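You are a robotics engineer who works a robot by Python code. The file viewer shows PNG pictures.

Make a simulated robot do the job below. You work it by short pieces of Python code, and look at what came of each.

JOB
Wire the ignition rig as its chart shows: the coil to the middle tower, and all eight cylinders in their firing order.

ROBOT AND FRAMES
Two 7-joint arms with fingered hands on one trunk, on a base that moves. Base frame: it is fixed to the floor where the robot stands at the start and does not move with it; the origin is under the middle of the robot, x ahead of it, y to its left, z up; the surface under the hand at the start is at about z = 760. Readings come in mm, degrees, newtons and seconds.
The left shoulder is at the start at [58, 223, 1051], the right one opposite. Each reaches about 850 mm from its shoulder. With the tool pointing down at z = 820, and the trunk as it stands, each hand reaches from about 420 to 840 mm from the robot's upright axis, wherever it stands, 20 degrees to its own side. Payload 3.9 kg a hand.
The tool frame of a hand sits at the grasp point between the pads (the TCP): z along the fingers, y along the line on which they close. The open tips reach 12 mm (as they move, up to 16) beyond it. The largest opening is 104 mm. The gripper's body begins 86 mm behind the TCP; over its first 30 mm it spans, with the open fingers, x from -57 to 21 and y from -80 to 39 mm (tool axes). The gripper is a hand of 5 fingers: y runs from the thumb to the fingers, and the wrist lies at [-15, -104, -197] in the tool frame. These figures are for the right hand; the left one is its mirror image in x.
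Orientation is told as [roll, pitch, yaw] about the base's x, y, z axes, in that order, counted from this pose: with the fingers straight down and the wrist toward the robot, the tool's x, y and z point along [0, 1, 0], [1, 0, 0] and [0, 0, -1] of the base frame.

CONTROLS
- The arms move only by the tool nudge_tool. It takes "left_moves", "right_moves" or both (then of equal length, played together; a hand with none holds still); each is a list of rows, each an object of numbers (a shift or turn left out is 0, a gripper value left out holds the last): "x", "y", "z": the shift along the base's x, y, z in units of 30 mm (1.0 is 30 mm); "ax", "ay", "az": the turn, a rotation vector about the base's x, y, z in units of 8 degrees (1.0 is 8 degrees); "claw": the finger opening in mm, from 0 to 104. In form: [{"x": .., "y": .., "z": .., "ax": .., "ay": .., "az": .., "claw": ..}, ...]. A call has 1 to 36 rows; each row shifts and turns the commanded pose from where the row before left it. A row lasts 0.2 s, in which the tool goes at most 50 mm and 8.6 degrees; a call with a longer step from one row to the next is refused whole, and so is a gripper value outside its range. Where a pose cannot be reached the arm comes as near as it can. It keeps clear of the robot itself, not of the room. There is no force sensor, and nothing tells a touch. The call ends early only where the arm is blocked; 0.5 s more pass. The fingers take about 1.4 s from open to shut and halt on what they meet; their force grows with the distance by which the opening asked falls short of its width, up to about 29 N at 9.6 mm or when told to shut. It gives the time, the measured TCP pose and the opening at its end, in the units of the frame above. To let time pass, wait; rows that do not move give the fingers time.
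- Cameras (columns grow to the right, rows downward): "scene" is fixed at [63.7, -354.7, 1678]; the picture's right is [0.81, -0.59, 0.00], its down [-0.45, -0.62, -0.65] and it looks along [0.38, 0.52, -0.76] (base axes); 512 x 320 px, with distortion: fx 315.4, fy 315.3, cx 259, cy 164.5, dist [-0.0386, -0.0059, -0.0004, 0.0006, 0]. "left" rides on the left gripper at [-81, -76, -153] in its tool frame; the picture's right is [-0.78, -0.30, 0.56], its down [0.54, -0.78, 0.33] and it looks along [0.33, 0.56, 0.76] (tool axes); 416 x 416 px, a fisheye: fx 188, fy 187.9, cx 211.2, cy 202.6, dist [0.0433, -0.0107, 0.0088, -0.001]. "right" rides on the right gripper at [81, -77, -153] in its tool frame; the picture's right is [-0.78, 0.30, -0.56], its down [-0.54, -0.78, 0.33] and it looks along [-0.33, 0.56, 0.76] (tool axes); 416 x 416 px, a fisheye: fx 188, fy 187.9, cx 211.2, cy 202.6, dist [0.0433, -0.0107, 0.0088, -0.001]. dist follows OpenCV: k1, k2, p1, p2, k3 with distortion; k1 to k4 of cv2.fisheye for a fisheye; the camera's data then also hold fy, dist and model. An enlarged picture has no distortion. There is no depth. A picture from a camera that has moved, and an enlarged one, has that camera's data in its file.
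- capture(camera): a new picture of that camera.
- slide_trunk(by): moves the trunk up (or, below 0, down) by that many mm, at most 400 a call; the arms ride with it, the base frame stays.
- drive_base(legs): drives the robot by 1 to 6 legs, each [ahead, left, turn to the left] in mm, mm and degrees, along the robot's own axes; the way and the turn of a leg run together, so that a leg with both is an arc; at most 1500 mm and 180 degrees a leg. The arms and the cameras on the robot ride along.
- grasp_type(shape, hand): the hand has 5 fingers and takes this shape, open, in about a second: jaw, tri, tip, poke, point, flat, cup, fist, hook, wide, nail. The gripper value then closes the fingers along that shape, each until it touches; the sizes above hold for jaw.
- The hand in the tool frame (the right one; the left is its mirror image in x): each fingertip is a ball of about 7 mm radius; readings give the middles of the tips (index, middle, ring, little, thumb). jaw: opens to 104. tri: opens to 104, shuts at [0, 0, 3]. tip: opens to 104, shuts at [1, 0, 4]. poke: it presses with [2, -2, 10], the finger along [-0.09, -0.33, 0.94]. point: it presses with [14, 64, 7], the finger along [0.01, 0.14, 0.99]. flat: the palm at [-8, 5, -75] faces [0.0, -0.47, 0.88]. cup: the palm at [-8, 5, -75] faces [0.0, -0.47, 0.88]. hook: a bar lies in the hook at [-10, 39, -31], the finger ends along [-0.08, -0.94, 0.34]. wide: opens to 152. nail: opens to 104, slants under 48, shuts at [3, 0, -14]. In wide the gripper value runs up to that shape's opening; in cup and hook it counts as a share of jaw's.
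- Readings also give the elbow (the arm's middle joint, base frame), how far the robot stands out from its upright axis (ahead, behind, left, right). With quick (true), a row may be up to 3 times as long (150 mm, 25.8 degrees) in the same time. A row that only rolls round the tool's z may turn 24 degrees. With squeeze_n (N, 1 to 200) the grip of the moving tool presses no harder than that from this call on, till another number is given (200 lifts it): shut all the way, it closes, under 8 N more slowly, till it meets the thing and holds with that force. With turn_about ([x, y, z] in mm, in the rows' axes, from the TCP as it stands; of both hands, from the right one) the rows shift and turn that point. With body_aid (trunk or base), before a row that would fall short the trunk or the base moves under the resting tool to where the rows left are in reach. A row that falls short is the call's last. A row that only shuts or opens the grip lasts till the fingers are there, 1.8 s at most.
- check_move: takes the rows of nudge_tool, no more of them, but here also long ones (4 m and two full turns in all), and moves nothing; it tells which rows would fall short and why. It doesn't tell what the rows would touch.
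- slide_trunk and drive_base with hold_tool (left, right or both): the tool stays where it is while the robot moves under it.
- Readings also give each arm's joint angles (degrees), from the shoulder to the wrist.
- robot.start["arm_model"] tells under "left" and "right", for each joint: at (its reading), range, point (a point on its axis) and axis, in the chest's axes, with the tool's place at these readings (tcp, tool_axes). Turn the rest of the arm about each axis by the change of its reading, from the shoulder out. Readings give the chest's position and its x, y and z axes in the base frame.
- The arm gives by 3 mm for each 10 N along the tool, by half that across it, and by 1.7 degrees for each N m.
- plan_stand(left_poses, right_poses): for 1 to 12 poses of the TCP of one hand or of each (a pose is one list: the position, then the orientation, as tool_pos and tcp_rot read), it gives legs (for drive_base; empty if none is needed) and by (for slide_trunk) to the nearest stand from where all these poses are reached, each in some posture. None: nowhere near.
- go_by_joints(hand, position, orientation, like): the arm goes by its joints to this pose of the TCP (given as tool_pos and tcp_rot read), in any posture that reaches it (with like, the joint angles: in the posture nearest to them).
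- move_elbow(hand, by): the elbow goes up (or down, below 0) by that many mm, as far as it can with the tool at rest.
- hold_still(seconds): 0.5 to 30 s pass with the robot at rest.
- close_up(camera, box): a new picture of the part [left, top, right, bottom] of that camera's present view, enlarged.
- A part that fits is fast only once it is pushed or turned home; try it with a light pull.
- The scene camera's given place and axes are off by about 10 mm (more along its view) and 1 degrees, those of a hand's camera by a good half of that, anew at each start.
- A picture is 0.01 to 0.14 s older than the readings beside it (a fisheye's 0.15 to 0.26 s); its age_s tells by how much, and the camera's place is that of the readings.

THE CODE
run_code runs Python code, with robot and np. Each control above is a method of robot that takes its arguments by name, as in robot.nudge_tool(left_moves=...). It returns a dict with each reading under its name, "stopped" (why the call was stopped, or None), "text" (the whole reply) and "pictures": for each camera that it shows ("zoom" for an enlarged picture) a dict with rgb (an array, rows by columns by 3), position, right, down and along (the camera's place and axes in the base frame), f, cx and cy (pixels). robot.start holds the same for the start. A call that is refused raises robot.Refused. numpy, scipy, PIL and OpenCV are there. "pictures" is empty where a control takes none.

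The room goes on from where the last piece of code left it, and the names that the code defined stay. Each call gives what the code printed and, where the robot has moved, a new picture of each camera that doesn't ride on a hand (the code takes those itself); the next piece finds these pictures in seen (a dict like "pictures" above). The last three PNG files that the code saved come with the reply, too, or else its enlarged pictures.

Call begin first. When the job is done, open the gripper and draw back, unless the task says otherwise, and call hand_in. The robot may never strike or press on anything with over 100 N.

Request:
begin()

```text
The code runs in /workdir/runs/start0.
time: 0.0
left_tool_pos: [420.9, 276.0, 1033.4]
left_tcp_rot: [0.0, 0.0, 0.0]
left_opening: 103.6
left_shape: jaw
left_fingertips: [[-5.9, 58.2, 4.0], [11.3, 59.4, 4.3], [27.8, 59.3, -0.3], [42.4, 56.6, -18.7], [0.2, -59.0, 2.2]]
left_joint angles: [84.6, 57.4, -28.9, 126.2, 76.3, -115.2, 51.4]
left_elbow: [242.9, 494.5, 1019.5]
right_tool_pos: [607.1, -156.8, 1050.9]
right_tcp_rot: [0.1, 0.1, 0.0]
right_opening: 103.6
right_shape: jaw
right_fingertips: [[6.1, 58.6, 2.8], [-10.4, 58.6, 4.3], [-27.8, 58.0, -0.2], [-42.3, 57.1, -18.5], [-0.2, -58.4, 2.3]]
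right_joint angles: [105.6, 31.1, -61.7, 85.8, -117.2, 98.0, -133.8]
right_elbow: [344.1, -377.3, 1089.9]
trunk travel left (down, up): [-175.0, 216.0]
robot x, y, heading: [-1.0, 2.3, -0.1]
stands out: [684.0, 423.0, 574.0, 456.0]
chest position: [20.1, 0.3, 1056.9]
chest axes: [[0.9857, -0.0001, -0.1686], [0.0, 1.0, -0.0007], [0.1686, 0.0007, 0.9857]]
at 0 s; pictures: scene
```

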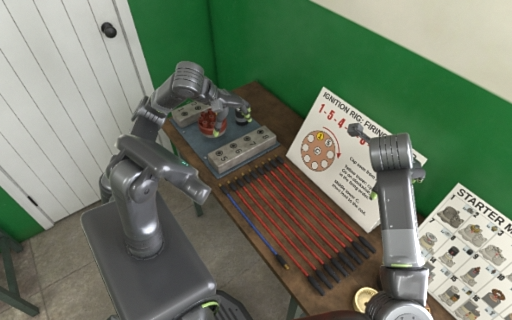

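```python
print(robot.start.keys())
print(robot.start['text'])
print(robot.start['arm_model'])
from PIL import Image
def sv(p,name):
    Image.fromarray(p['rgb']).save(name)
r=robot.close_up(camera='scene',box=[275,80,435,240]); sv(r['pictures']['zoom'],'chart.png')
r=robot.close_up(camera='scene',box=[160,80,300,190]); sv(r['pictures']['zoom'],'rig.png')
r=robot.close_up(camera='scene',box=[205,140,395,310]); sv(r['pictures']['zoom'],'leads.png')
print({k:v for k,v in r['pictures']['zoom'].items() if k!='rgb'}, r['pictures']['zoom']['rgb'].shape)
```

```text
dict_keys(['stopped', 'text', 'time', 'left_tool_pos', 'left_tcp_rot', 'left_opening', 'left_shape', 'left_fingertips', 'left_joint angles', 'left_elbow', 'right_tool_pos', 'right_tcp_rot', 'right_opening', 'right_shape', 'right_fingertips', 'right_joint angles', 'right_elbow', 'trunk travel left (down, up)', 'robot x, y, heading', 'stands out', 'chest position', 'chest axes', 'pictures', 'arm_model'])
time: 0.0
left_tool_pos: [420.9, 276.0, 1033.4]
left_tcp_rot: [0.0, 0.0, 0.0]
left_opening: 103.6
left_shape: jaw
left_fingertips: [[-5.9, 58.2, 4.0], [11.3, 59.4, 4.3], [27.8, 59.3, -0.3], [42.4, 56.6, -18.7], [0.2, -59.0, 2.2]]
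left_joint angles: [84.6, 57.4, -28.9, 126.2, 76.3, -115.2, 51.4]
left_elbow: [242.9, 494.5, 1019.5]
right_tool_pos: [607.1, -156.8, 1050.9]
right_tcp_rot: [0.1, 0.1, 0.0]
right_opening: 103.6
right_shape: jaw
right_fingertips: [[6.1, 58.6, 2.8], [-10.4, 58.6, 4.3], [-27.8, 58.0, -0.2], [-42.3, 57.1, -18.5], [-0.2, -58.4, 2.3]]
right_joint angles: [105.6, 31.1, -61.7, 85.8, -117.2, 98.0, -133.8]
right_elbow: [344.1, -377.3, 1089.9]
trunk travel left (down, up): [-175.0, 216.0]
robot x, y, heading: [-1.0, 2.3, -0.1]
stands out: [684.0, 423.0, 574.0, 456.0]
chest position: [20.1, 0.3, 1056.9]
chest axes: [[0.9857, -0.0001, -0.1686], [0.0, 1.0, -0.0007], [0.1686, 0.0007, 0.9857]]
{'left': {'at': [84.62, 57.4, -28.87, 126.16, 76.29, -115.24, 51.4], 'range': [[-66.0, 170.0], [-23.0, 147.0], [-147.0, 147.0], [2.0, 144.0], [-164.0, 164.0], [-115.0, 115.0], [-172.0, 172.0]], 'point': [[37.7, 152.8, 0.5], [37.7, 222.3, 0.5], [90.4, 305.1, -4.3], [223.1, 493.1, 1.2], [244.8, 435.2, 78.3], [260.3, 289.7, 222.7], [300.4, 289.7, 185.1]], 'axis': [[0.0001, -1.0, -0.0007], [0.0916, -0.0007, 0.9958], [-0.5364, -0.8426, 0.0488], [0.6904, -0.4713, -0.5488], [-0.0754, 0.7076, -0.7026], [-0.5353, -0.6232, -0.5701], [-0.7288, -0.0005, 0.6847]], 'slides': [False, False, False, False, False, False, False], 'tcp': [396.7, 274.8, 46.1], 'tool_axes': [[0.0003, 1.0, 0.001], [0.9855, -0.0004, 0.1699], [0.1699, 0.0009, -0.9855]]}, 'right': {'at': [105.64, 31.09, -61.73, 85.83, -117.18, 98.0, -133.81], 'range': [[-66.0, 170.0], [-23.0, 147.0], [-147.0, 147.0], [2.0, 144.0], [-164.0, 164.0], [-115.0, 115.0], [-172.0, 172.0]], 'point': [[37.7, -154.3, 0.3], [37.7, -223.8, 0.2], [118.7, -274.5, 23.0], [313.9, -377.9, 87.9], [365.6, -320.2, 149.2], [441.3, -173.3, 271.6], [481.3, -173.3, 233.9]], 'axis':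 [[0.0001, -1.0, -0.0007], [0.2715, 0.0007, -0.9624], [0.8242, -0.5165, 0.2322], [-0.4745, -0.4061, 0.781], [0.3682, 0.7143, 0.5951], [-0.4946, 0.6925, -0.5252], [0.7284, 0.0006, -0.6852]], 'slides': [False, False, False, False, False, False, False], 'tcp': [577.6, -158.2, 94.9], 'tool_axes': [[-0.0002, 1.0, 0.0006], [0.9856, 0.0001, 0.1694], [0.1694, 0.0006, -0.9856]]}}
{'position': array([  63.7, -354.7, 1678. ]), 'right': array([ 0.8109, -0.5852,  0.    ]), 'down': array([-0.4467, -0.619 , -0.646 ]), 'along': array([ 0.378 ,  0.5238, -0.7634]), 'f': 584.2, 'cx': 178.5, 'cy': 45.6, 'age_s': 0.043} (320, 512, 3)
at 0 s; pictures: chart.png, rig.png, leads.png
```

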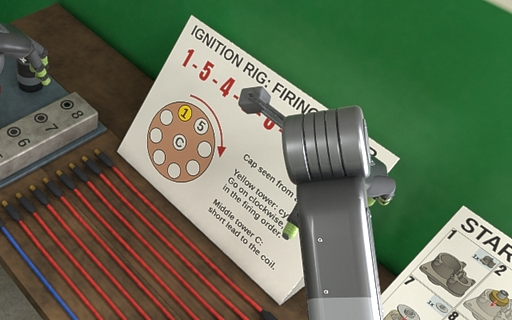

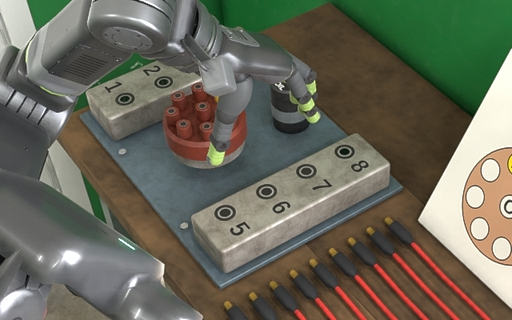

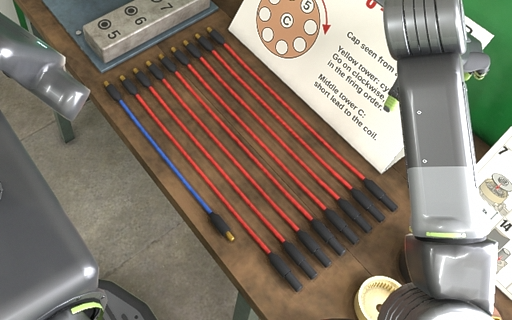

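```python
r=robot.capture(camera='left'); print(r['text']); pl=r['pictures']['left']; sv(pl,'l.png'); print({k:v for k,v in pl.items() if k!='rgb'})
r=robot.capture(camera='right'); pr=r['pictures']['right']; sv(pr,'r.png'); print({k:v for k,v in pr.items() if k!='rgb'})
print({k:v for k,v in robot.start['pictures']['scene'].items() if k!='rgb'})
```

```text
taken
{'position': array([ 344.2,  194.9, 1186.4]), 'right': array([-0.2966, -0.7766, -0.5559]), 'down': array([-0.7771,  0.5345, -0.332 ]), 'along': array([ 0.555 ,  0.3335, -0.7621]), 'f': 188.0, 'cx': 211.2, 'cy': 202.6, 'fy': 187.9, 'dist': array([ 0.0433, -0.0107,  0.0088, -0.001 ]), 'model': 'fisheye', 'age_s': 0.232}
{'position': array([ 530.8,  -75.1, 1203.5]), 'right': array([ 0.2964, -0.7751,  0.5579]), 'down': array([-0.7773, -0.5352, -0.3306]), 'along': array([ 0.5548, -0.3356, -0.7612]), 'f': 188.0, 'cx': 211.2, 'cy': 202.6, 'fy': 187.9, 'dist': array([ 0.0433, -0.0107,  0.0088, -0.001 ]), 'model': 'fisheye', 'age_s': 0.222}
{'position': array([  63.7, -354.7, 1678. ]), 'right': array([ 0.8109, -0.5852,  0.    ]), 'down': array([-0.4467, -0.619 , -0.646 ]), 'along': array([ 0.378 ,  0.5238, -0.7634]), 'f': 315.4, 'cx': 259.0, 'cy': 164.5, 'fy': 315.3, 'dist': array([-0.0386, -0.0059, -0.0004,  0.0006,  0.    ]), 'model': 'radial', 'age_s': 0.043}
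at 0 s; pictures: l.png, r.png
```

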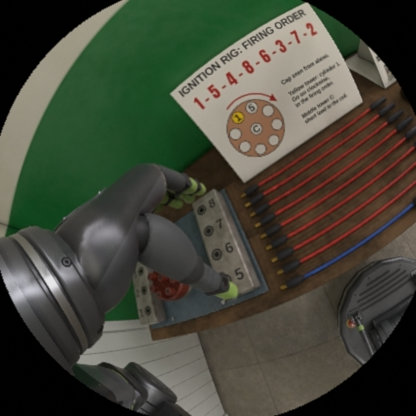

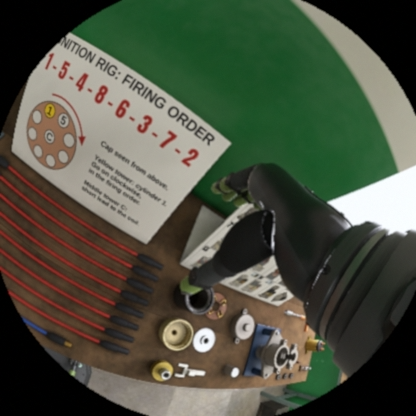

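```python
r=robot.close_up(camera='left',box=[170,0,370,190]); sv(r['pictures']['zoom'],'a.png');print(r['pictures']['zoom']['rgb'].shape)
r=robot.close_up(camera='left',box=[230,180,330,300]); sv(r['pictures']['zoom'],'b.png')
r=robot.close_up(camera='right',box=[80,240,180,360]); sv(r['pictures']['zoom'],'c.png')
```

```text
(416, 416, 3)
at 0 s; pictures: a.png, b.png, c.png
```

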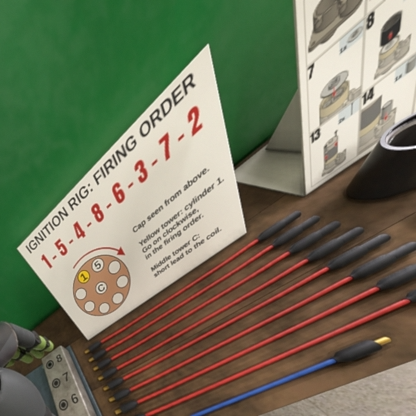

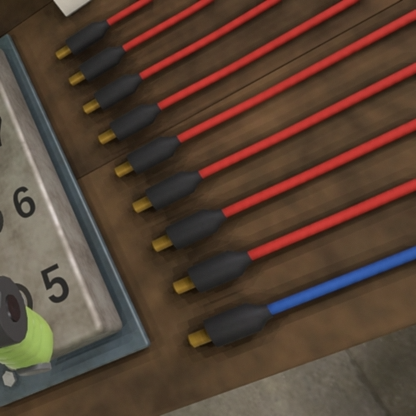

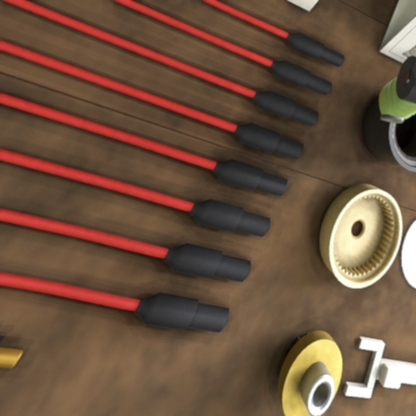

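```python
import cv2, pickle
from scipy.spatial.transform import Rotation as Rot
np.set_printoptions(precision=1,suppress=True,linewidth=160)
def camR(p): return np.array([p['right'],p['down'],p['along']]).T
def ray(p,uv):
    uv=np.array(uv,float).reshape(-1,1,2)
    K=np.array([[p['f'],0,p['cx']],[0,p.get('fy',p['f']),p['cy']],[0,0,1.]])
    m=p.get('model')
    if m=='fisheye':
        x=(uv[:,0,0]-K[0,2])/K[0,0]; y=(uv[:,0,1]-K[1,2])/K[1,1]
        td=np.hypot(x,y); t=td.copy(); k=p['dist']
        for _ in range(20): t=td/(1+k[0]*t**2+k[1]*t**4+k[2]*t**6+k[3]*t**8)
        s=np.sin(t)/np.maximum(td,1e-9)
        d=np.c_[x*s,y*s,np.cos(t)]
    else:
        n=cv2.undistortPoints(uv,K,np.array(p['dist']) if m else None).reshape(-1,2)
        d=np.c_[n,np.ones(len(n))]
    d=d@camR(p).T
    return d/np.linalg.norm(d,axis=1)[:,None]
def proj(p,P):
    P=np.array(P,float).reshape(-1,3)
    c=(P-p['position'])@camR(p)
    m=p.get('model'); fy=p.get('fy',p['f'])
    if m=='fisheye':
        r=np.hypot(c[:,0],c[:,1]); t=np.arctan2(r,c[:,2]); k=p['dist']
        td=t*(1+k[0]*t**2+k[1]*t**4+k[2]*t**6+k[3]*t**8)
        return np.c_[p['cx']+p['f']*td*c[:,0]/np.maximum(r,1e-9),p['cy']+fy*td*c[:,1]/np.maximum(r,1e-9)]
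    K=np.array([[p['f'],0,p['cx']],[0,fy,p['cy']],[0,0,1.]])
    return cv2.projectPoints(c,np.zeros(3),np.zeros(3),K,np.array(p['dist']) if m else None)[0].reshape(-1,2)
def onz(p,uv,z):
    d=ray(p,uv); t=(z-p['position'][2])/d[:,2]
    return p['position']+d*t[:,None]
def tri(obs):
    A=np.zeros((3,3));b=np.zeros(3); L=[]
    for p,uv in obs:
        d=ray(p,uv)[0]; M=np.eye(3)-np.outer(d,d); A+=M;b+=M@p['position'];L.append((M,p['position']))
    X=np.linalg.solve(A,b)
    return X,[float(np.linalg.norm(M@(X-o))) for M,o in L]
ps=robot.start['pictures']['scene']
print(onz(ps,[[221,186],[281,158],[288,268],[322,294],[374,252]],768))
print(onz(ps,[[217,178],[280,145],[165,118],[256,80]],765))
print(onz(pl,[[284,287],[245,195]],768))
print(tri([(ps,[221,186]),(pl,[282,287])]))
print(tri([(ps,[288,268]),(pr,[71,344])]))
print(tri([(ps,[322,294]),(pr,[128,352])]))
```

```text
[[ 345.1  267.5  768. ]
 [ 602.1  246.7  768. ]
 [ 348.4 -107.2  768. ]
 [ 378.1 -222.8  768. ]
 [ 594.7 -224.2  768. ]]
[[353.1 309.2 765. ]
 [643.8 305.5 765. ]
 [339.  726.5 765. ]
 [822.5 722.2 765. ]]
[[357.4 290.  768. ]
 [606.7 279.  768. ]]
(array([362.1, 307.1, 710.8]), [0.8583301772833777, 0.8583301772834866])
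(array([356. , -96.1, 739.5]), [3.5552527932407547, 3.555252793240766])
(array([ 387.5, -218.5,  740.2]), [0.23985609137722794, 0.23985609137730066])
at 0 s; pictures: none, as the robot has not moved
```

```python
import time
R0=np.array([[0,1,0],[1,0,0],[0,0,-1.]]).T
def rpy2R(r): return Rot.from_euler('xyz',r,degrees=True).as_matrix()@R0
def R2rpy(R): return Rot.from_matrix(R@R0.T).as_euler('xyz',degrees=True)
S=dict(robot.start)
def upd(r):
    for k,v in r.items():
        if k not in('pictures',): S[k]=v
    if r.get('stopped'): print('STOPPED:',r['stopped'])
    return r
def pose(h): return np.array(S[h+'_tool_pos'],float),rpy2R(S[h+'_tcp_rot'])
def rows_to(p0,Ra,p1,Rb,step=40,rstep=8,nmin=1):
    rv=Rot.from_matrix(Rb@Ra.T).as_rotvec(degrees=True); d=np.array(p1,float)-p0
    n=int(max(nmin,np.ceil(np.linalg.norm(d)/step),np.ceil(np.linalg.norm(rv)/rstep)))
    return [dict(x=d[0]/n/30,y=d[1]/n/30,z=d[2]/n/30,ax=rv[0]/n/8,ay=rv[1]/n/8,az=rv[2]/n/8) for _ in range(n)]
def mv(h,p=None,R=None,step=40,rstep=8,claw=None,**kw):
    p0,Ra=pose(h)
    if p is None:p=p0
    if R is None:R=Ra
    rows=rows_to(p0,Ra,p,R,step,rstep)
    if claw is not None: rows[0]['claw']=claw
    for i in range(0,len(rows),36):
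        r=upd(robot.nudge_tool(**{h+'_moves':rows[i:i+36]},**kw))
        if r.get('stopped'): break
    p1,Rb=pose(h)
    print(h,'at',p1,np.array(S[h+'_tcp_rot']),'err',p1-p,'%.1f'%np.degrees(Rot.from_matrix(Rb@R.T).magnitude()),'open',S[h+'_opening'])
    return r
def chk(h,p,R):
    p0,Ra=pose(h)
    return robot.check_move(**{h+'_moves':rows_to(p0,Ra,p,R,100,20)})['text']
def cap(c,name=None,scale=2):
    p=robot.capture(camera=c)['pictures'][c]
    if name: Image.fromarray(cv2.resize(p['rgb'],None,fx=scale,fy=scale,interpolation=cv2.INTER_CUBIC)).save(name)
    return p
def zoom(c,box,name=None,scale=2):
    p=robot.close_up(camera=c,box=[int(round(b)) for b in box])['pictures']['zoom']
    if name: Image.fromarray(cv2.resize(p['rgb'],None,fx=scale,fy=scale,interpolation=cv2.INTER_CUBIC)).save(name)
    return p
print(chk('left',[450,620,1060],rpy2R([0,0,30])))
r=mv('left',[450,620,1060],rpy2R([0,0,30]))
print(r['text']); print(r['pictures'].keys())
pl=cap('left','l.png')
```

```text
every row is in reach
left fingertips at the last pose, as now bent (base frame): [[503.0, 643.0, 1058.0], [495.0, 659.0, 1057.0], [488.0, 674.0, 1061.0], [478.0, 685.0, 1080.0], [399.0, 590.0, 1059.0]]
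left at [ 451.2  621.9 1058.1] [ 0.   0.1 29.8] err [ 1.2  1.9 -1.9] 0.2 open 103.6
time: 2.3
left_tool_pos: [451.2, 621.9, 1058.1]
left_tcp_rot: [0.0, 0.1, 29.8]
left_opening: 103.6
left_shape: jaw
left_fingertips: [[-5.9, 58.2, 4.0], [11.3, 59.4, 4.3], [27.8, 59.3, -0.3], [42.4, 56.6, -18.7], [0.2, -59.0, 2.2]]
left_joint angles: [88.1, 79.4, -34.0, 80.5, 63.0, -98.9, 18.1]
left_elbow: [130.8, 544.7, 1055.8]
right_tool_pos: [607.6, -156.2, 1050.4]
right_tcp_rot: [0.0, 0.1, 0.0]
right_opening: 103.6
right_shape: jaw
right_fingertips: [[6.1, 58.6, 2.8], [-10.4, 58.6, 4.3], [-27.8, 58.0, -0.2], [-42.3, 57.1, -18.5], [-0.2, -58.4, 2.3]]
right_joint angles: [105.5, 31.1, -61.8, 85.7, -117.2, 97.9, -133.9]
right_elbow: [344.1, -377.3, 1089.9]
left joints allow a turn about the tool's z of: [70.0, -40.0]
trunk travel left (down, up): [-175.0, 216.0]
robot x, y, heading: [-1.0, 2.3, -0.1]
stands out: [685.0, 423.0, 697.0, 455.0]
chest position: [20.5, 2.2, 1056.7]
chest axes: [[0.9858, -0.0003, -0.1678], [-0.0001, 1.0, -0.0019], [0.1678, 0.0018, 0.9858]]
dict_keys([])
at 2 s; pictures: scene, l.png
```

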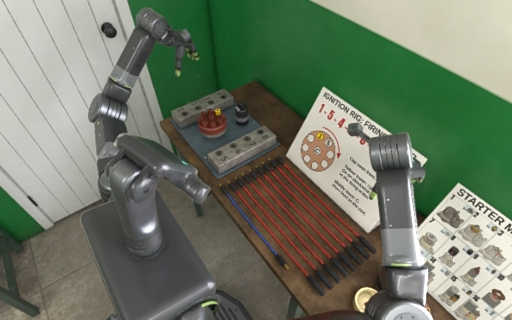

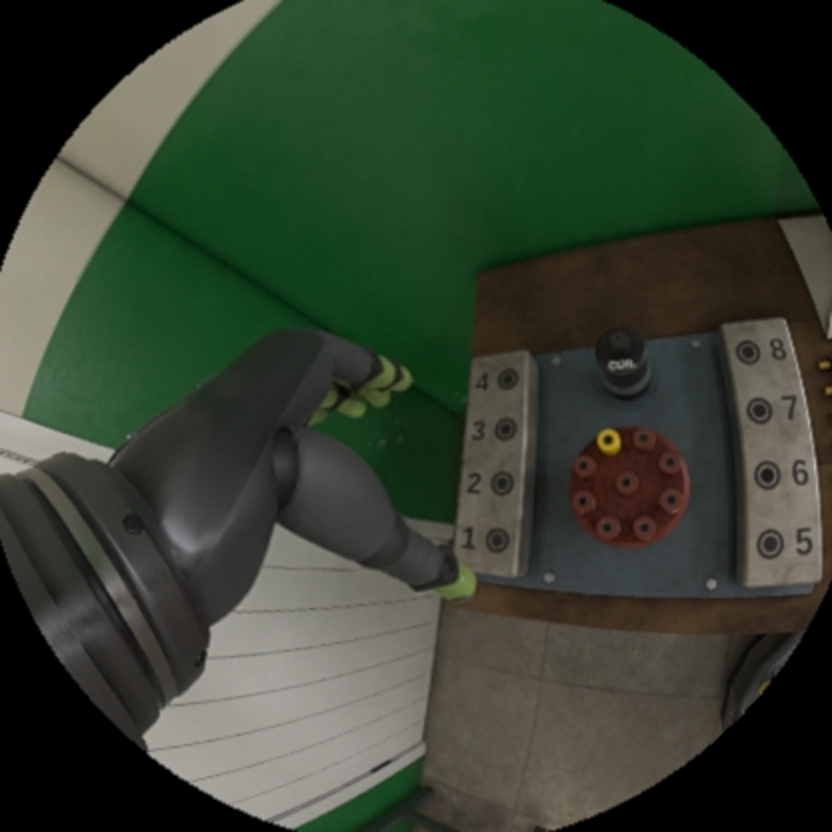

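```python
V={}
def look(c,P,half,name=None,scale=2,key=None):
    """enlarged picture centred on world point P; half = half box in px"""
    p=cap(c); uv=proj(p,P)[0]
    H,W=p['rgb'].shape[:2]
    u=np.clip(uv[0],half,W-half); v=np.clip(uv[1],half,H-half)
    z=zoom(c,[u-half,v-half,u+half,v+half],name,scale)
    if c!='scene': z['tool']=pose(c)
    z['cam']=c
    if key: V[key]=z
    return z
print(onz(pl,[[313,241]],850))
z=look('left',[455,510,830],85,'a.png',key='l1')
print({k:v for k,v in z.items() if k!='rgb'})
z=look('left',[455,510,850],36,'b.png',key='l1c')
z=zoom('scene',[165,85,285,185],'c.png');V['s1']=z
```

```text
[[480.1 538.7 850. ]]
{'position': array([ 425.3,  512. , 1211.6]), 'right': array([ 0.1, -0.8, -0.6]), 'down': array([-0.9,  0.1, -0.3]), 'along': array([ 0.3,  0.6, -0.8]), 'f': 172.1, 'cx': 46.7, 'cy': 46.7, 'age_s': 0.226, 'tool': (array([ 451.2,  621.9, 1058.1]), array([[-0.5,  0.9, -0. ],
       [ 0.9,  0.5, -0. ],
       [ 0. , -0. , -1. ]])), 'cam': 'left'}
at 2 s; pictures: a.png, b.png, c.png
```

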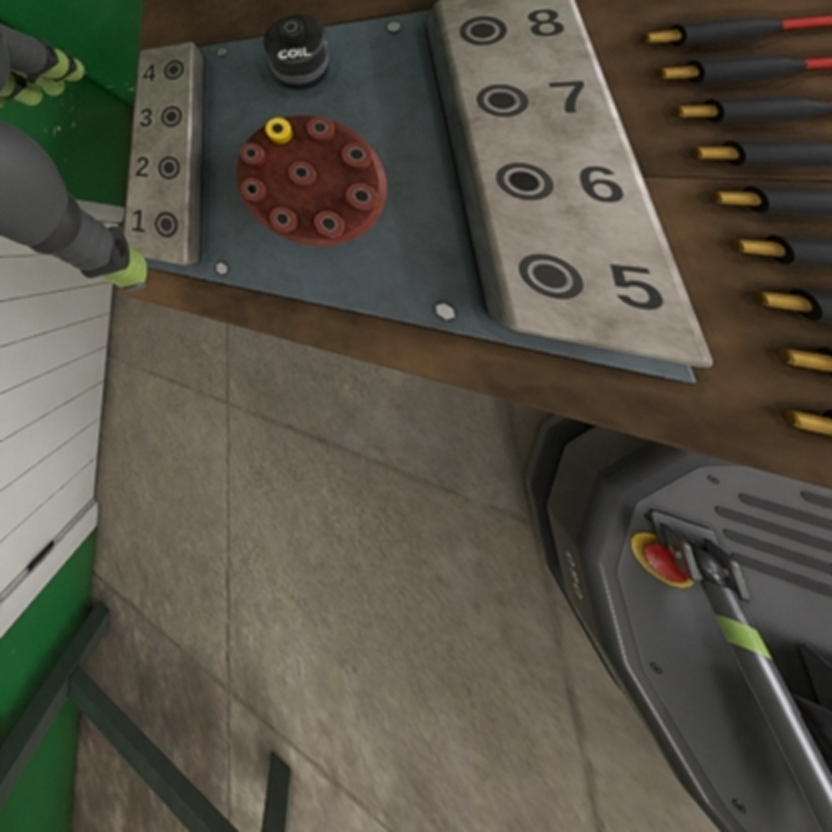

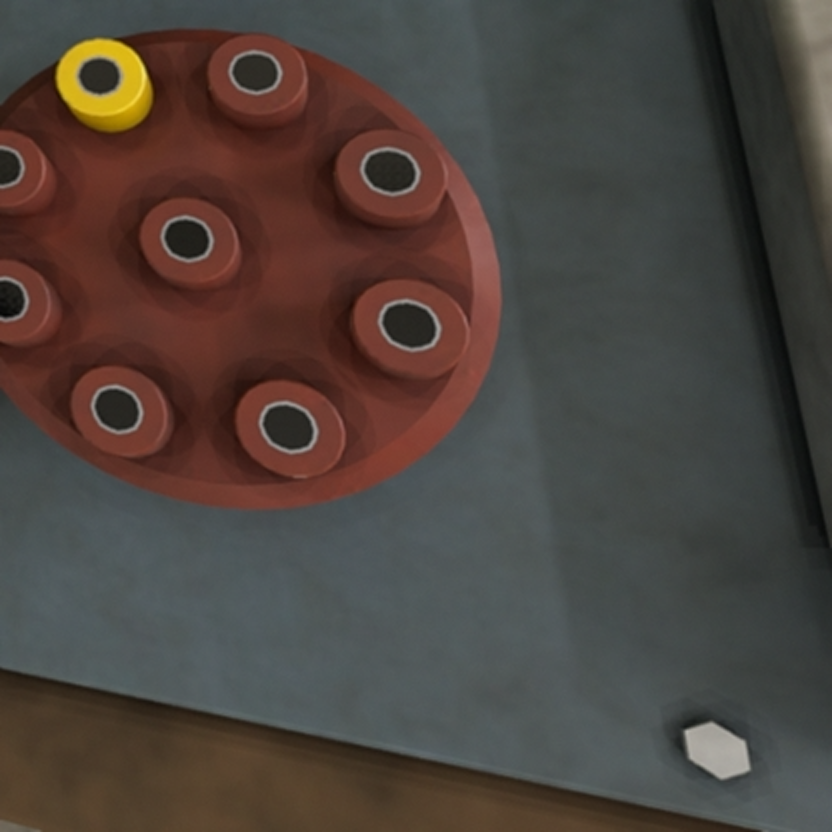

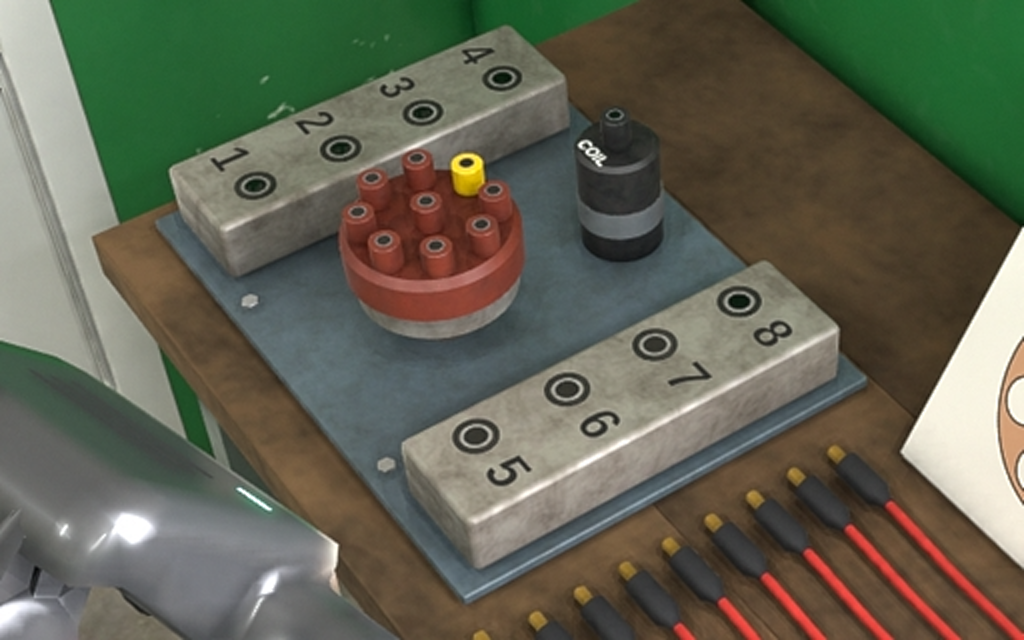

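```python
def D(uv,s=2): return (np.array(uv,float)+0.5)/s-0.5
o_l1=dict(W1=(166,223),W2=(168,167),W3=(171,116),W4=(174,69),W5=(549,275),W6=(524,180),W7=(502,99),W8=(482,30),K=(291,26),T1=(277,127),T2=(319,127),T3=(356,153),T4=(362,195),T5=(329,223),T6=(283,218),T7=(251,188),T8=(251,153),C=(301,172),B1=(222,268),B2=(445,311))
o_s1=dict(W1=(255,185),W2=(340,148),W3=(422,112),W4=(502,77),W5=(476,435),W6=(566,389),W7=(654,344),W8=(739,301),K=(615,115),T1=(467,162),T2=(494,190),T3=(482,225),T4=(436,245),T5=(384,240),T6=(357,211),T7=(373,177),T8=(417,158),C=(426,201),B1=(250,301),B2=(386,465))
P={}
for k in o_l1:
    X,e=tri([(V['l1'],D(o_l1[k])),(V['s1'],D(o_s1[k]))]); P[k]=X; print(k,X,np.round(e,1))
```

```text
W1 [419.9 697.5 768.6] [0.2 0.2]
W2 [489.9 701.7 764.9] [2.2 2.2]
W3 [558.9 701.3 766.4] [4.8 4.8]
W4 [626.  697.6 772.1] [7.1 7.1]
W5 [418.5 391.1 788.7] [4.1 4.1]
W6 [484.9 391.9 789.1] [6. 6.]
W7 [551.5 392.8 790.1] [7.1 7.1]
W8 [617.8 393.9 790.4] [7.6 7.6]
K [623.8 540.6 842.5] [8.4 8.4]
T1 [520.  559.2 836.6] [5.6 5.6]
T2 [518.8 524.  838.4] [5.5 5.5]
T3 [494.8 498.7 839.5] [5.5 5.5]
T4 [460.5 497.9 840.6] [4.5 4.5]
T5 [436.4 522.3 838.7] [3.4 3.4]
T6 [436.5 557.3 837.2] [3.3 3.3]
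T7 [462.1 584.5 833.4] [2.9 2.9]
T8 [495.6 584.1 833.8] [4.1 4.1]
C [477.9 540.9 836.9] [4.4 4.4]
B1 [377.1 637.6 729.4] [0.2 0.2]
B2 [377.4 443.4 739.8] [2.5 2.5]
at 2 s; pictures: none, as the robot has not moved
```

```python
print('floor/wall',onz(ps,[[38,236],[90,209],[22,243]],0))
print('table corners',onz(V['s1'],D([[93,238],[690,-15],[1023,230]]),735))
for sh in ['tip','tri','nail']:
    r=upd(robot.grasp_type(shape=sh,hand='left'))
    print(sh,S['left_opening'],S['left_fingertips'])
    for c in [40,16,0]:
        r=upd(robot.nudge_tool(left_moves=[dict(claw=c)]))
        print('  ',c,S['left_opening'],S['left_fingertips'])
        if c==16:
            a=cap('left')['rgb']; b=zoom('scene',[140,10,220,90])['rgb']
            Image.fromarray(np.hstack([cv2.resize(a,(640,640),interpolation=cv2.INTER_CUBIC),cv2.resize(b,(1024,640),interpolation=cv2.INTER_CUBIC)])).save(sh+'.png')
```

```text
floor/wall [[-503.8 1115.2    0. ]
 [-184.5 1121.8    0. ]
 [-595.1 1122.6   -0. ]]
table corners [[315.9 752.2 735. ]
 [822.3 751.4 735. ]
 [845.5 380.1 735. ]]
tip 103.4 [[0.1, 58.5, 3.4], [9.2, -4.3, -42.1], [25.9, -8.4, -50.1], [36.0, -9.3, -55.7], [0.2, -59.0, 2.2]]
   40 41.9 [[-0.3, 27.5, 3.7], [9.8, -3.9, -47.4], [25.6, -8.0, -55.6], [37.2, -8.3, -61.6], [-0.3, -27.6, 3.2]]
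   16 12.7 [[-0.5, 13.2, 3.3], [8.9, -3.2, -47.1], [25.6, -8.0, -55.6], [36.9, -7.3, -62.0], [0.2, -13.9, 3.0]]
   0 0.0 [[-2.0, 3.5, 4.0], [9.5, -3.2, -50.2], [25.2, -8.1, -57.2], [36.0, -8.1, -63.6], [0.7, -5.6, 3.2]]
tri 94.0 [[-7.1, 49.4, 5.9], [10.4, 50.3, 3.4], [25.2, -8.1, -57.2], [36.5, -8.6, -63.0], [-0.7, -56.3, 3.2]]
   40 38.7 [[-7.7, 27.0, 4.2], [9.4, 27.7, 3.5], [24.9, -6.6, -54.6], [36.2, -7.7, -62.7], [-0.1, -27.5, 2.7]]
   16 14.0 [[-9.7, 14.9, 4.0], [8.7, 14.5, 3.5], [24.9, -6.6, -54.6], [36.2, -7.7, -62.7], [-0.2, -14.1, 2.8]]
   0 0.1 [[-8.3, 3.3, 4.4], [8.3, 3.9, 3.2], [24.3, -7.1, -56.1], [36.2, -7.7, -62.7], [0.4, -3.1, 2.4]]
nail 94.4 [[-0.7, 54.2, 4.2], [8.8, -3.5, -46.0], [24.3, -7.1, -56.1], [36.2, -7.7, -62.7], [-0.5, -53.1, 2.3]]
   40 40.8 [[-0.3, 27.1, -13.5], [9.4, -4.7, -46.7], [25.0, -7.6, -55.2], [37.5, -9.5, -61.2], [-0.1, -27.0, -14.9]]
   16 16.1 [[-2.8, 14.6, -14.3], [9.4, -4.7, -46.7], [25.1, -6.8, -55.7], [35.7, -8.0, -61.4], [-2.7, -14.7, -15.4]]
   0 0.2 [[-4.0, 5.4, -12.0], [9.4, -4.7, -46.7], [25.1, -6.8, -55.7], [37.3, -7.5, -61.0], [-2.4, -7.0, -14.1]]
at 19 s; pictures: scene, tip.png, tri.png, nail.png
```

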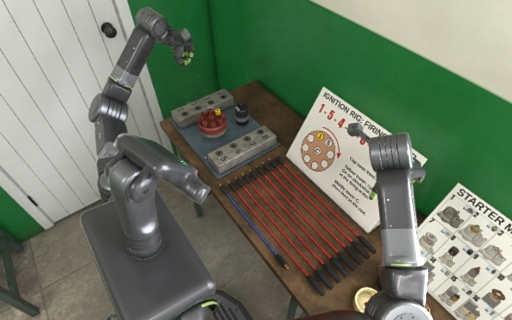

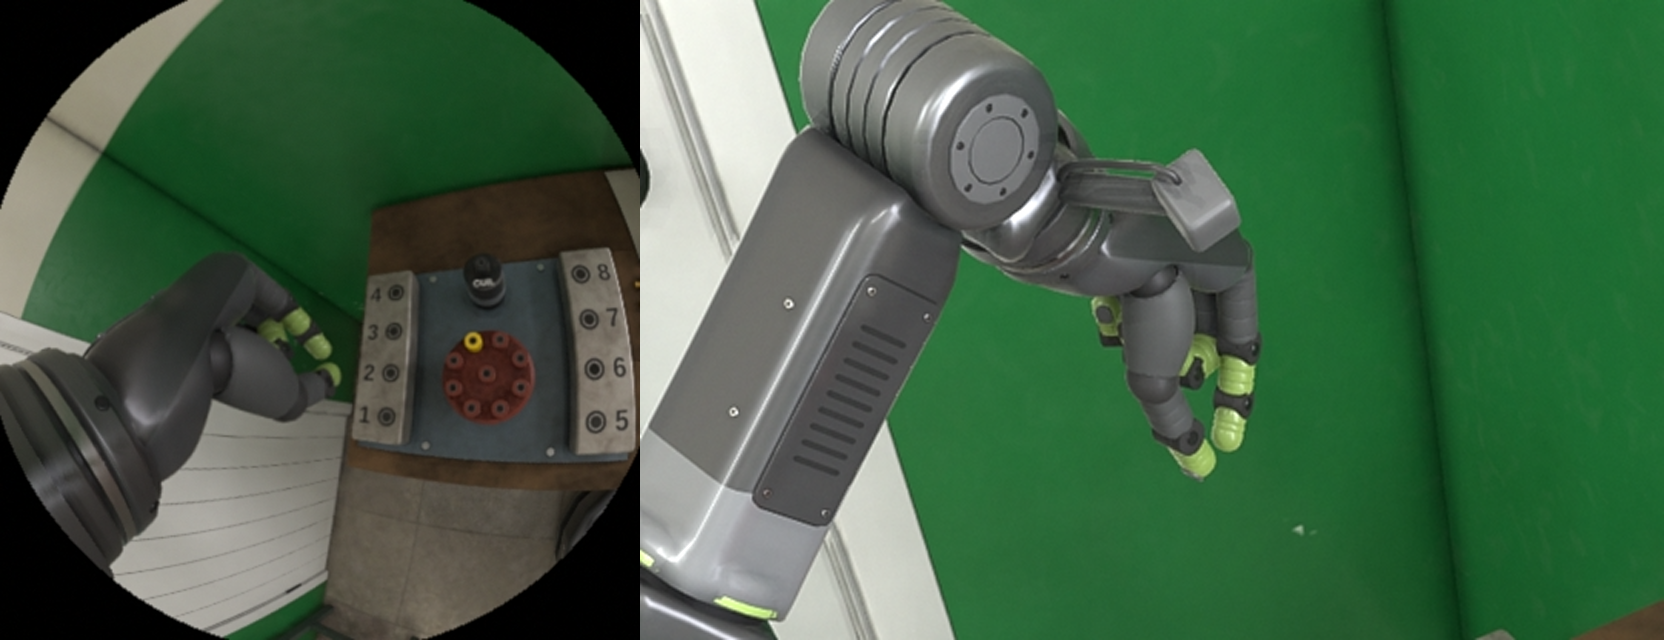

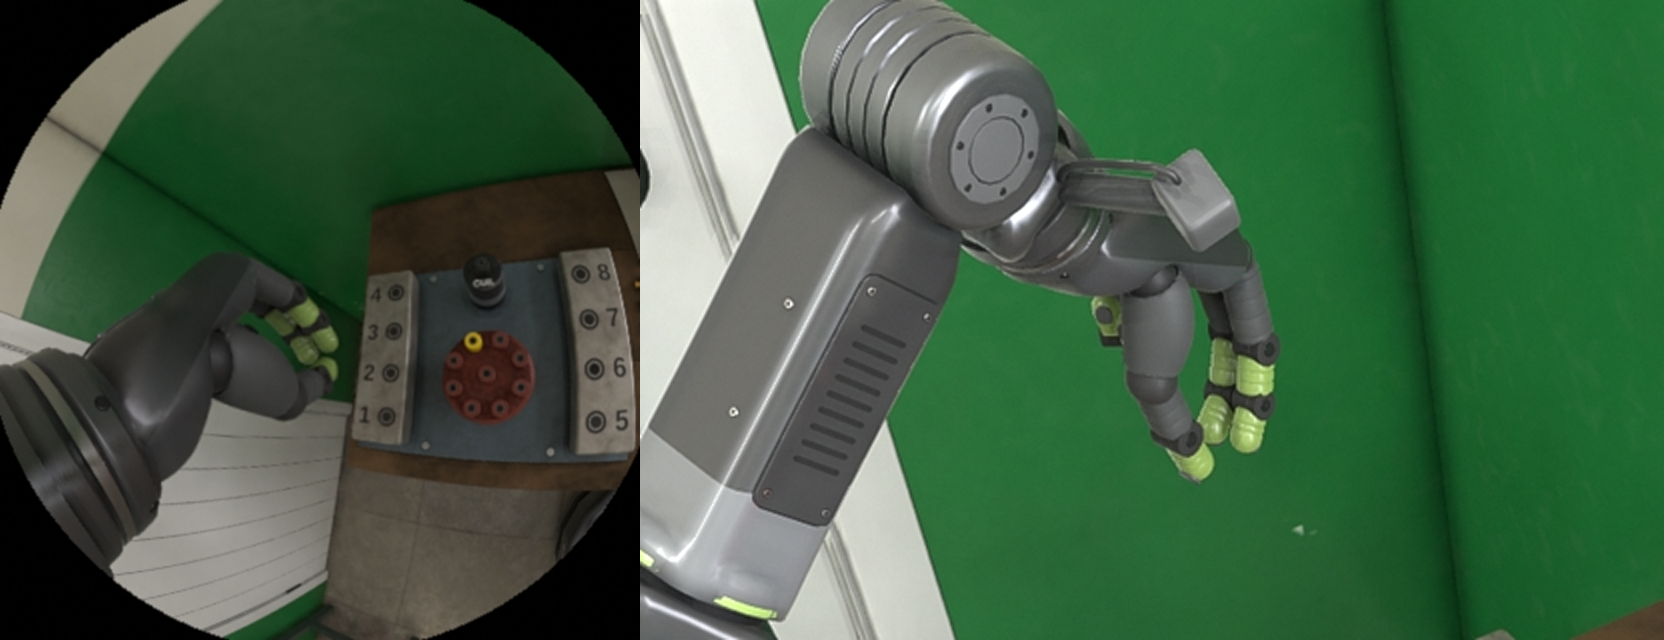

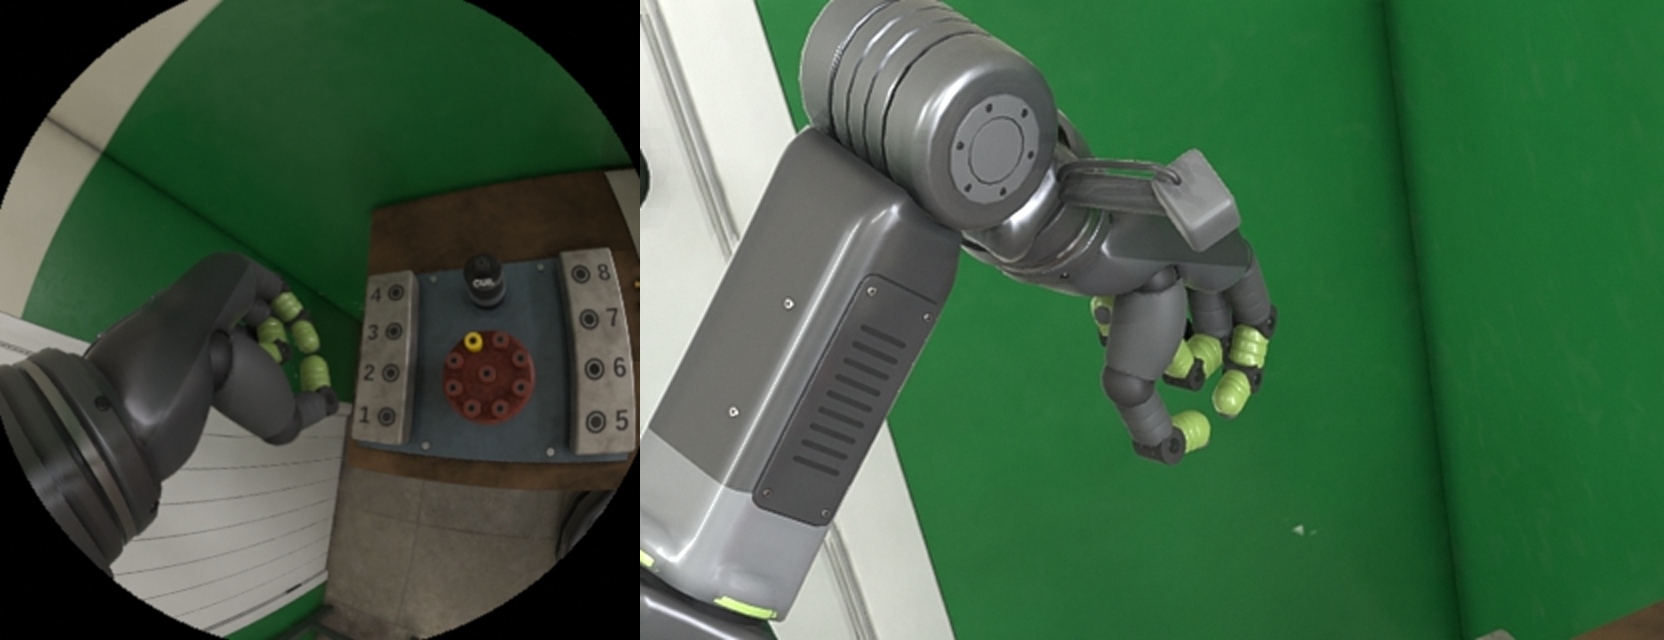

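```python
r=upd(robot.grasp_type(shape='tip',hand='left'))
r=upd(robot.nudge_tool(left_moves=[dict(claw=30)]))
# camera mount in tool frame (nominal)
def mount(h):
    p=cap(h); t,R=pose(h)
    return R.T@(p['position']-t), R.T@camR(p)
MO={h:mount(h) for h in('left','right')}
print(MO)
def aimR(h,R,target,dist,uv=(275,200)):
    """tool position such that target appears at pixel uv at the given distance"""
    c,Rc=MO[h]
    p=dict(pl if h=='left' else pr); p['right'],p['down'],p['along']=(R@Rc).T
    d=ray(p,uv)[0]
    return np.array(target)-d*dist-R@c
cands=[([0,0,30],400),([-25,0,10],400),([0,-15,0],400),([20,0,50],400),([0,20,60],400),([-20,-10,-20],420),([-40,0,30],400)]
for rp,d in cands:
    R=rpy2R(rp); p=aimR('left',R,[500,545,810],d)
    print(rp,p,chk('left',p,R).split('\n')[0])
```

```text
{'left': (array([ -80.5,  -79.2, -151. ]), array([[-0.8,  0.5,  0.3],
       [-0.3, -0.8,  0.6],
       [ 0.6,  0.3,  0.8]])), 'right': (array([  81. ,  -75.9, -153.2]), array([[-0.8, -0.5, -0.3],
       [ 0.3, -0.8,  0.6],
       [-0.6,  0.3,  0.8]]))}
[0, 0, 30] [ 387.6  549.2 1018.3] every row is in reach
[-25, 0, 10] [381.5 668.6 973.5] every row is in reach
[0, -15, 0] [354.1 604.9 986.6] every row is in reach
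[20, 0, 50] [ 450.3  462.4 1026.3] every row is in reach
[0, 20, 60] [ 439.   559.1 1038.4] every row is in reach
[-20, -10, -20] [417.7 716.1 981.6] left hand would fall short: row 3 (row 3: the arm is stretched; short by 25.0 mm and 10.0 degrees; no clear posture reaches the last pose from here; it does with the base 71.0 mm ahead and 71.0 to the left; it does with the tool turned by [28.0, -10.0, 5.0] degrees about the base axes; with body_aid the robot looks for a place from which the rows are in reach)
[-40, 0, 30] [327.6 653.1 931.1] every row is in reach
at 22 s; pictures: scene
```

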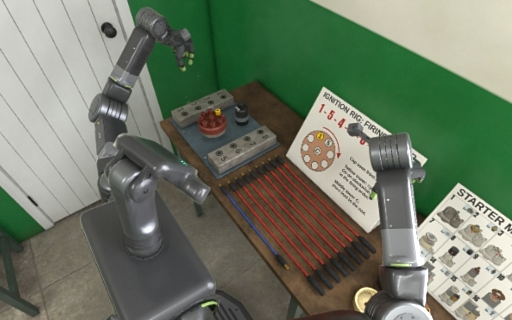

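```python
def still(t=0.5): return upd(robot.hold_still(seconds=t))
print(pose('left')[0],S['left_tcp_rot'])
still(); print(pose('left')[0],S['left_tcp_rot'], mount('left')[0], mount('right')[0])
still(); print(pose('left')[0],S['left_tcp_rot'], mount('left')[0], mount('right')[0])
r=robot.capture(camera='left'); print(r.keys())
```

```text
[ 452.4  620.9 1061.6] [-0.1, 0.1, 29.9]
[ 452.4  620.9 1061.6] [-0.1, 0.1, 29.9] [ -80.5  -79.2 -151. ] [  81.1  -75.9 -153.2]
[ 452.4  620.9 1061.6] [-0.1, 0.1, 29.9] [ -80.5  -79.2 -151. ] [  81.   -75.9 -153.2]
dict_keys(['stopped', 'text', 'taken', 'pictures'])
at 23 s; pictures: scene
```

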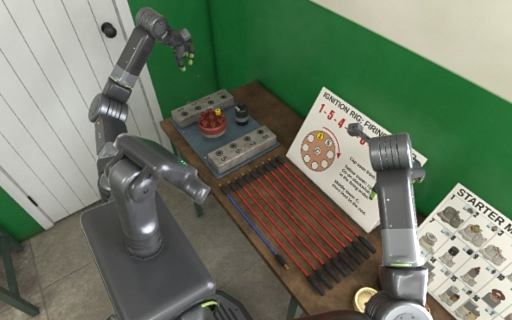

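```python
print(cap('left')['position'])
CAL=[]
for rp,d in [([0,0,30],400),([-25,0,10],400),([0,-15,0],400),([20,0,50],400),([0,20,60],400),([-35,0,30],420)]:
    R=rpy2R(rp); p=aimR('left',R,[500,545,810],d)
    mv('left',p,R); still(0.6)
    print('   ',pose('left')[0]-p, mount('left')[0], S['robot x, y, heading'],S['chest position'])
    e=dict(raw=cap('left'),tool=pose('left'),z={})
    for nm,c,hf in [('cap',P['C'],36),('K',P['K'],35),('W12',(P['W1']+P['W2'])/2,35),('W34',(P['W3']+P['W4'])/2,35),('W56',(P['W5']+P['W6'])/2,35),('W78',(P['W7']+P['W8'])/2,35)]:
        e['z'][nm]=look('left',c,hf)
    CAL.append(e)
def tile(ims,n,name,scale=1):
    ims=list(ims)
    while len(ims)%n: ims.append(np.zeros_like(ims[0]))
    im=np.vstack([np.hstack(ims[i:i+n]) for i in range(0,len(ims),n)])
    if scale!=1: im=cv2.resize(im,None,fx=scale,fy=scale,interpolation=cv2.INTER_CUBIC)
    Image.fromarray(im).save(name)
tile([e['raw']['rgb'] for e in CAL],3,'a.png')
tile([e['z']['cap']['rgb'] for e in CAL],3,'b.png')
```

```text
[ 424.   512.  1212.9]
left at [ 383.9  544.6 1019.4] [ 0.3 -0.2 30.1] err [-3.7 -4.6  1.1] 0.4 open 27.5
    [-4.2 -4.3  1. ] [ -79.8  -75.9 -153.4] [-1.0, 2.3, -0.1] [18.8, 1.5, 1057.5]
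left at [382.3 672.1 973.3] [-25.   0.  10.] err [ 0.8  3.5 -0.2] 0.0 open 27.5
    [ 1.1  3.3 -0.5] [ -80.9  -76.6 -154. ] [-1.0, 2.3, -0.1] [19.5, 2.8, 1057.9]
left at [355.  603.9 985.8] [ -0.2 -14.9  -0.1] err [ 0.9 -1.  -0.8] 0.3 open 27.5
    [ 1.8 -1.4 -3.1] [ -81.2  -75.7 -154.5] [-1.0, 2.3, -0.1] [19.5, 1.3, 1056.4]
left at [ 448.5  463.9 1027.5] [20.   0.2 49.7] err [-1.8  1.5  1.2] 0.4 open 27.5
    [-1.3  1.2  0.8] [ -80.7  -76.9 -152.3] [-1.0, 2.3, -0.1] [20.4, 0.7, 1057.0]
left at [ 438.   559.5 1040.5] [ 0.5 20.  60.1] err [-1.   0.4  2.1] 0.5 open 27.5
    [-0.8  0.4  2.1] [ -80.1  -77.1 -153.8] [-1.0, 2.3, -0.1] [19.7, 1.7, 1058.8]
left at [322.5 644.8 961.8] [-35.3   0.2  30.2] err [ 1.6 -2.4  0.2] 0.4 open 27.5
    [ 1.5 -2.6 -0. ] [ -80.7  -76.  -153.2] [-1.0, 2.3, -0.1] [20.1, 2.4, 1055.2]
at 37 s; pictures: scene, a.png, b.png
```

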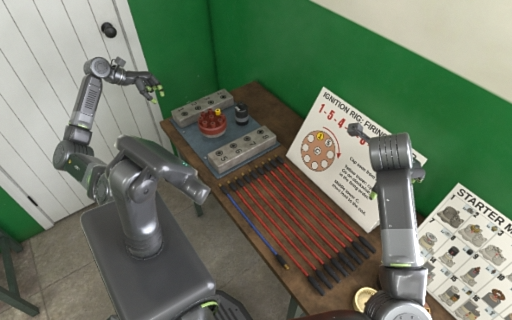

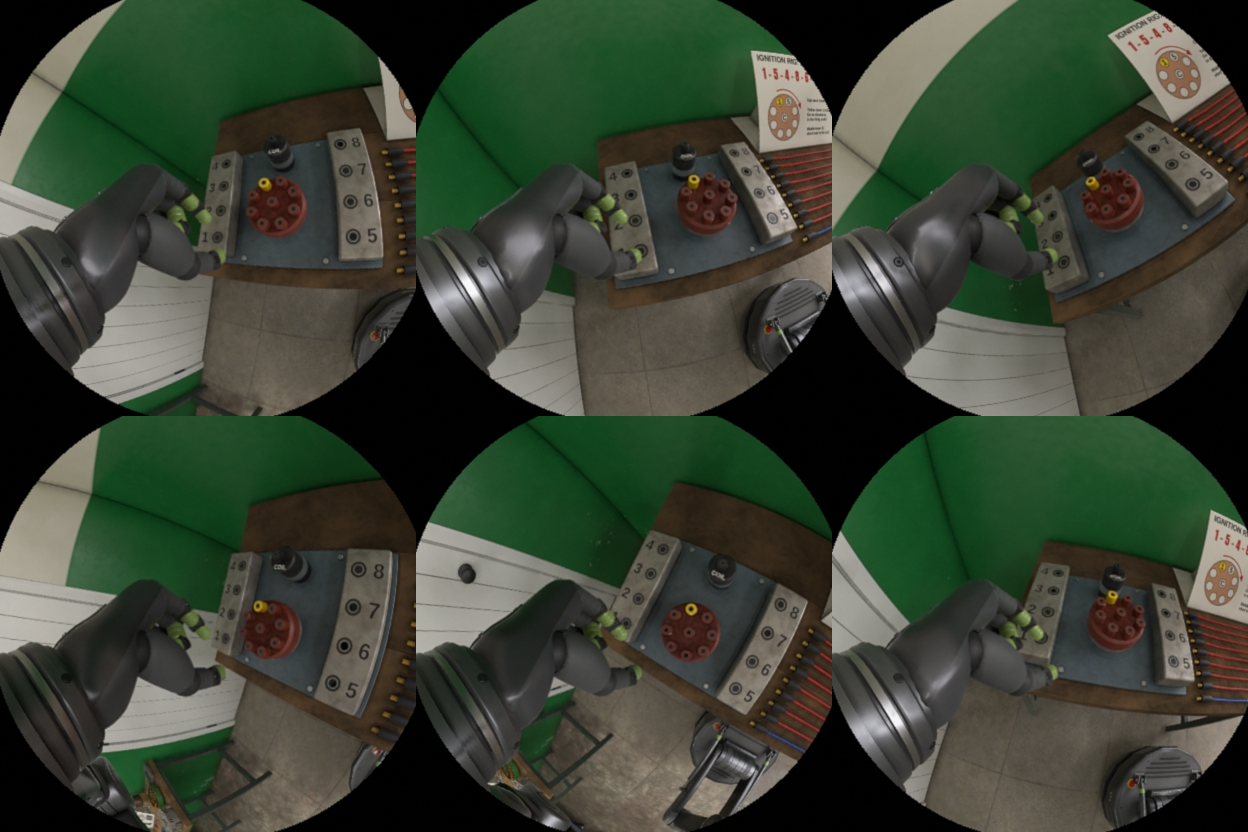

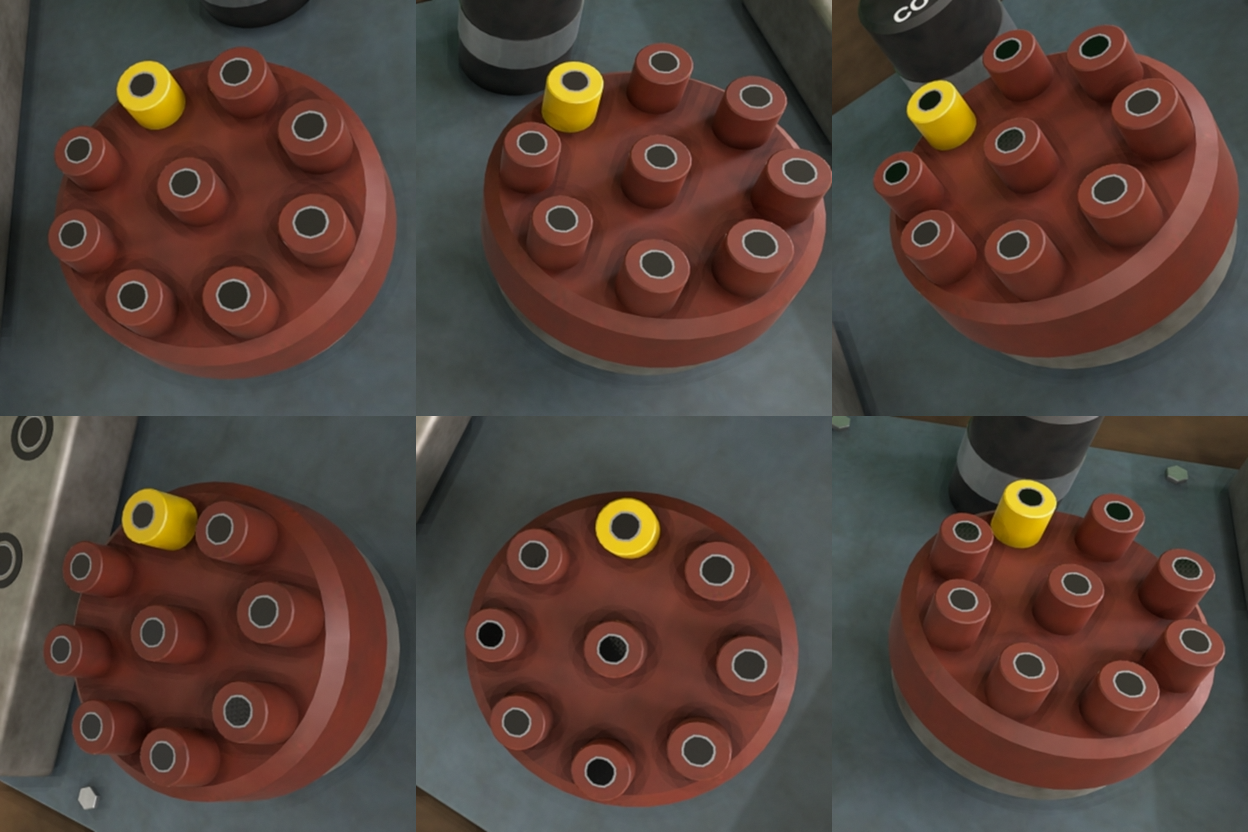

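```python
from scipy.optimize import least_squares
from scipy import ndimage as ndi
def ortho(p,c,ex,ey,hw,hh,res):
    xs=np.arange(-hw,hw+1e-6,res); ys=np.arange(-hh,hh+1e-6,res)
    X,Y=np.meshgrid(xs,ys)
    W=np.array(c,float)+X[...,None]*np.array(ex,float)+Y[...,None]*np.array(ey,float)
    uv=proj(p,W.reshape(-1,3)).reshape(X.shape+(2,)).astype(np.float32)
    return cv2.remap(p['rgb'],uv[...,0],uv[...,1],cv2.INTER_CUBIC),W
def top(p,c,h=20,res=0.2,hh=None): return ortho(p,c,[0,-1,0],[-1,0,0],h,hh or h,res)
ims=[]
for k,zn in [('C','cap'),('T1','cap'),('K','K'),('W6','W56'),('W3','W34')]:
    for e in CAL: ims.append(top(e['z'][zn],P[k],25,0.25)[0])
tile(ims,6,'a.png')
```

```text
at 37 s; pictures: a.png
```

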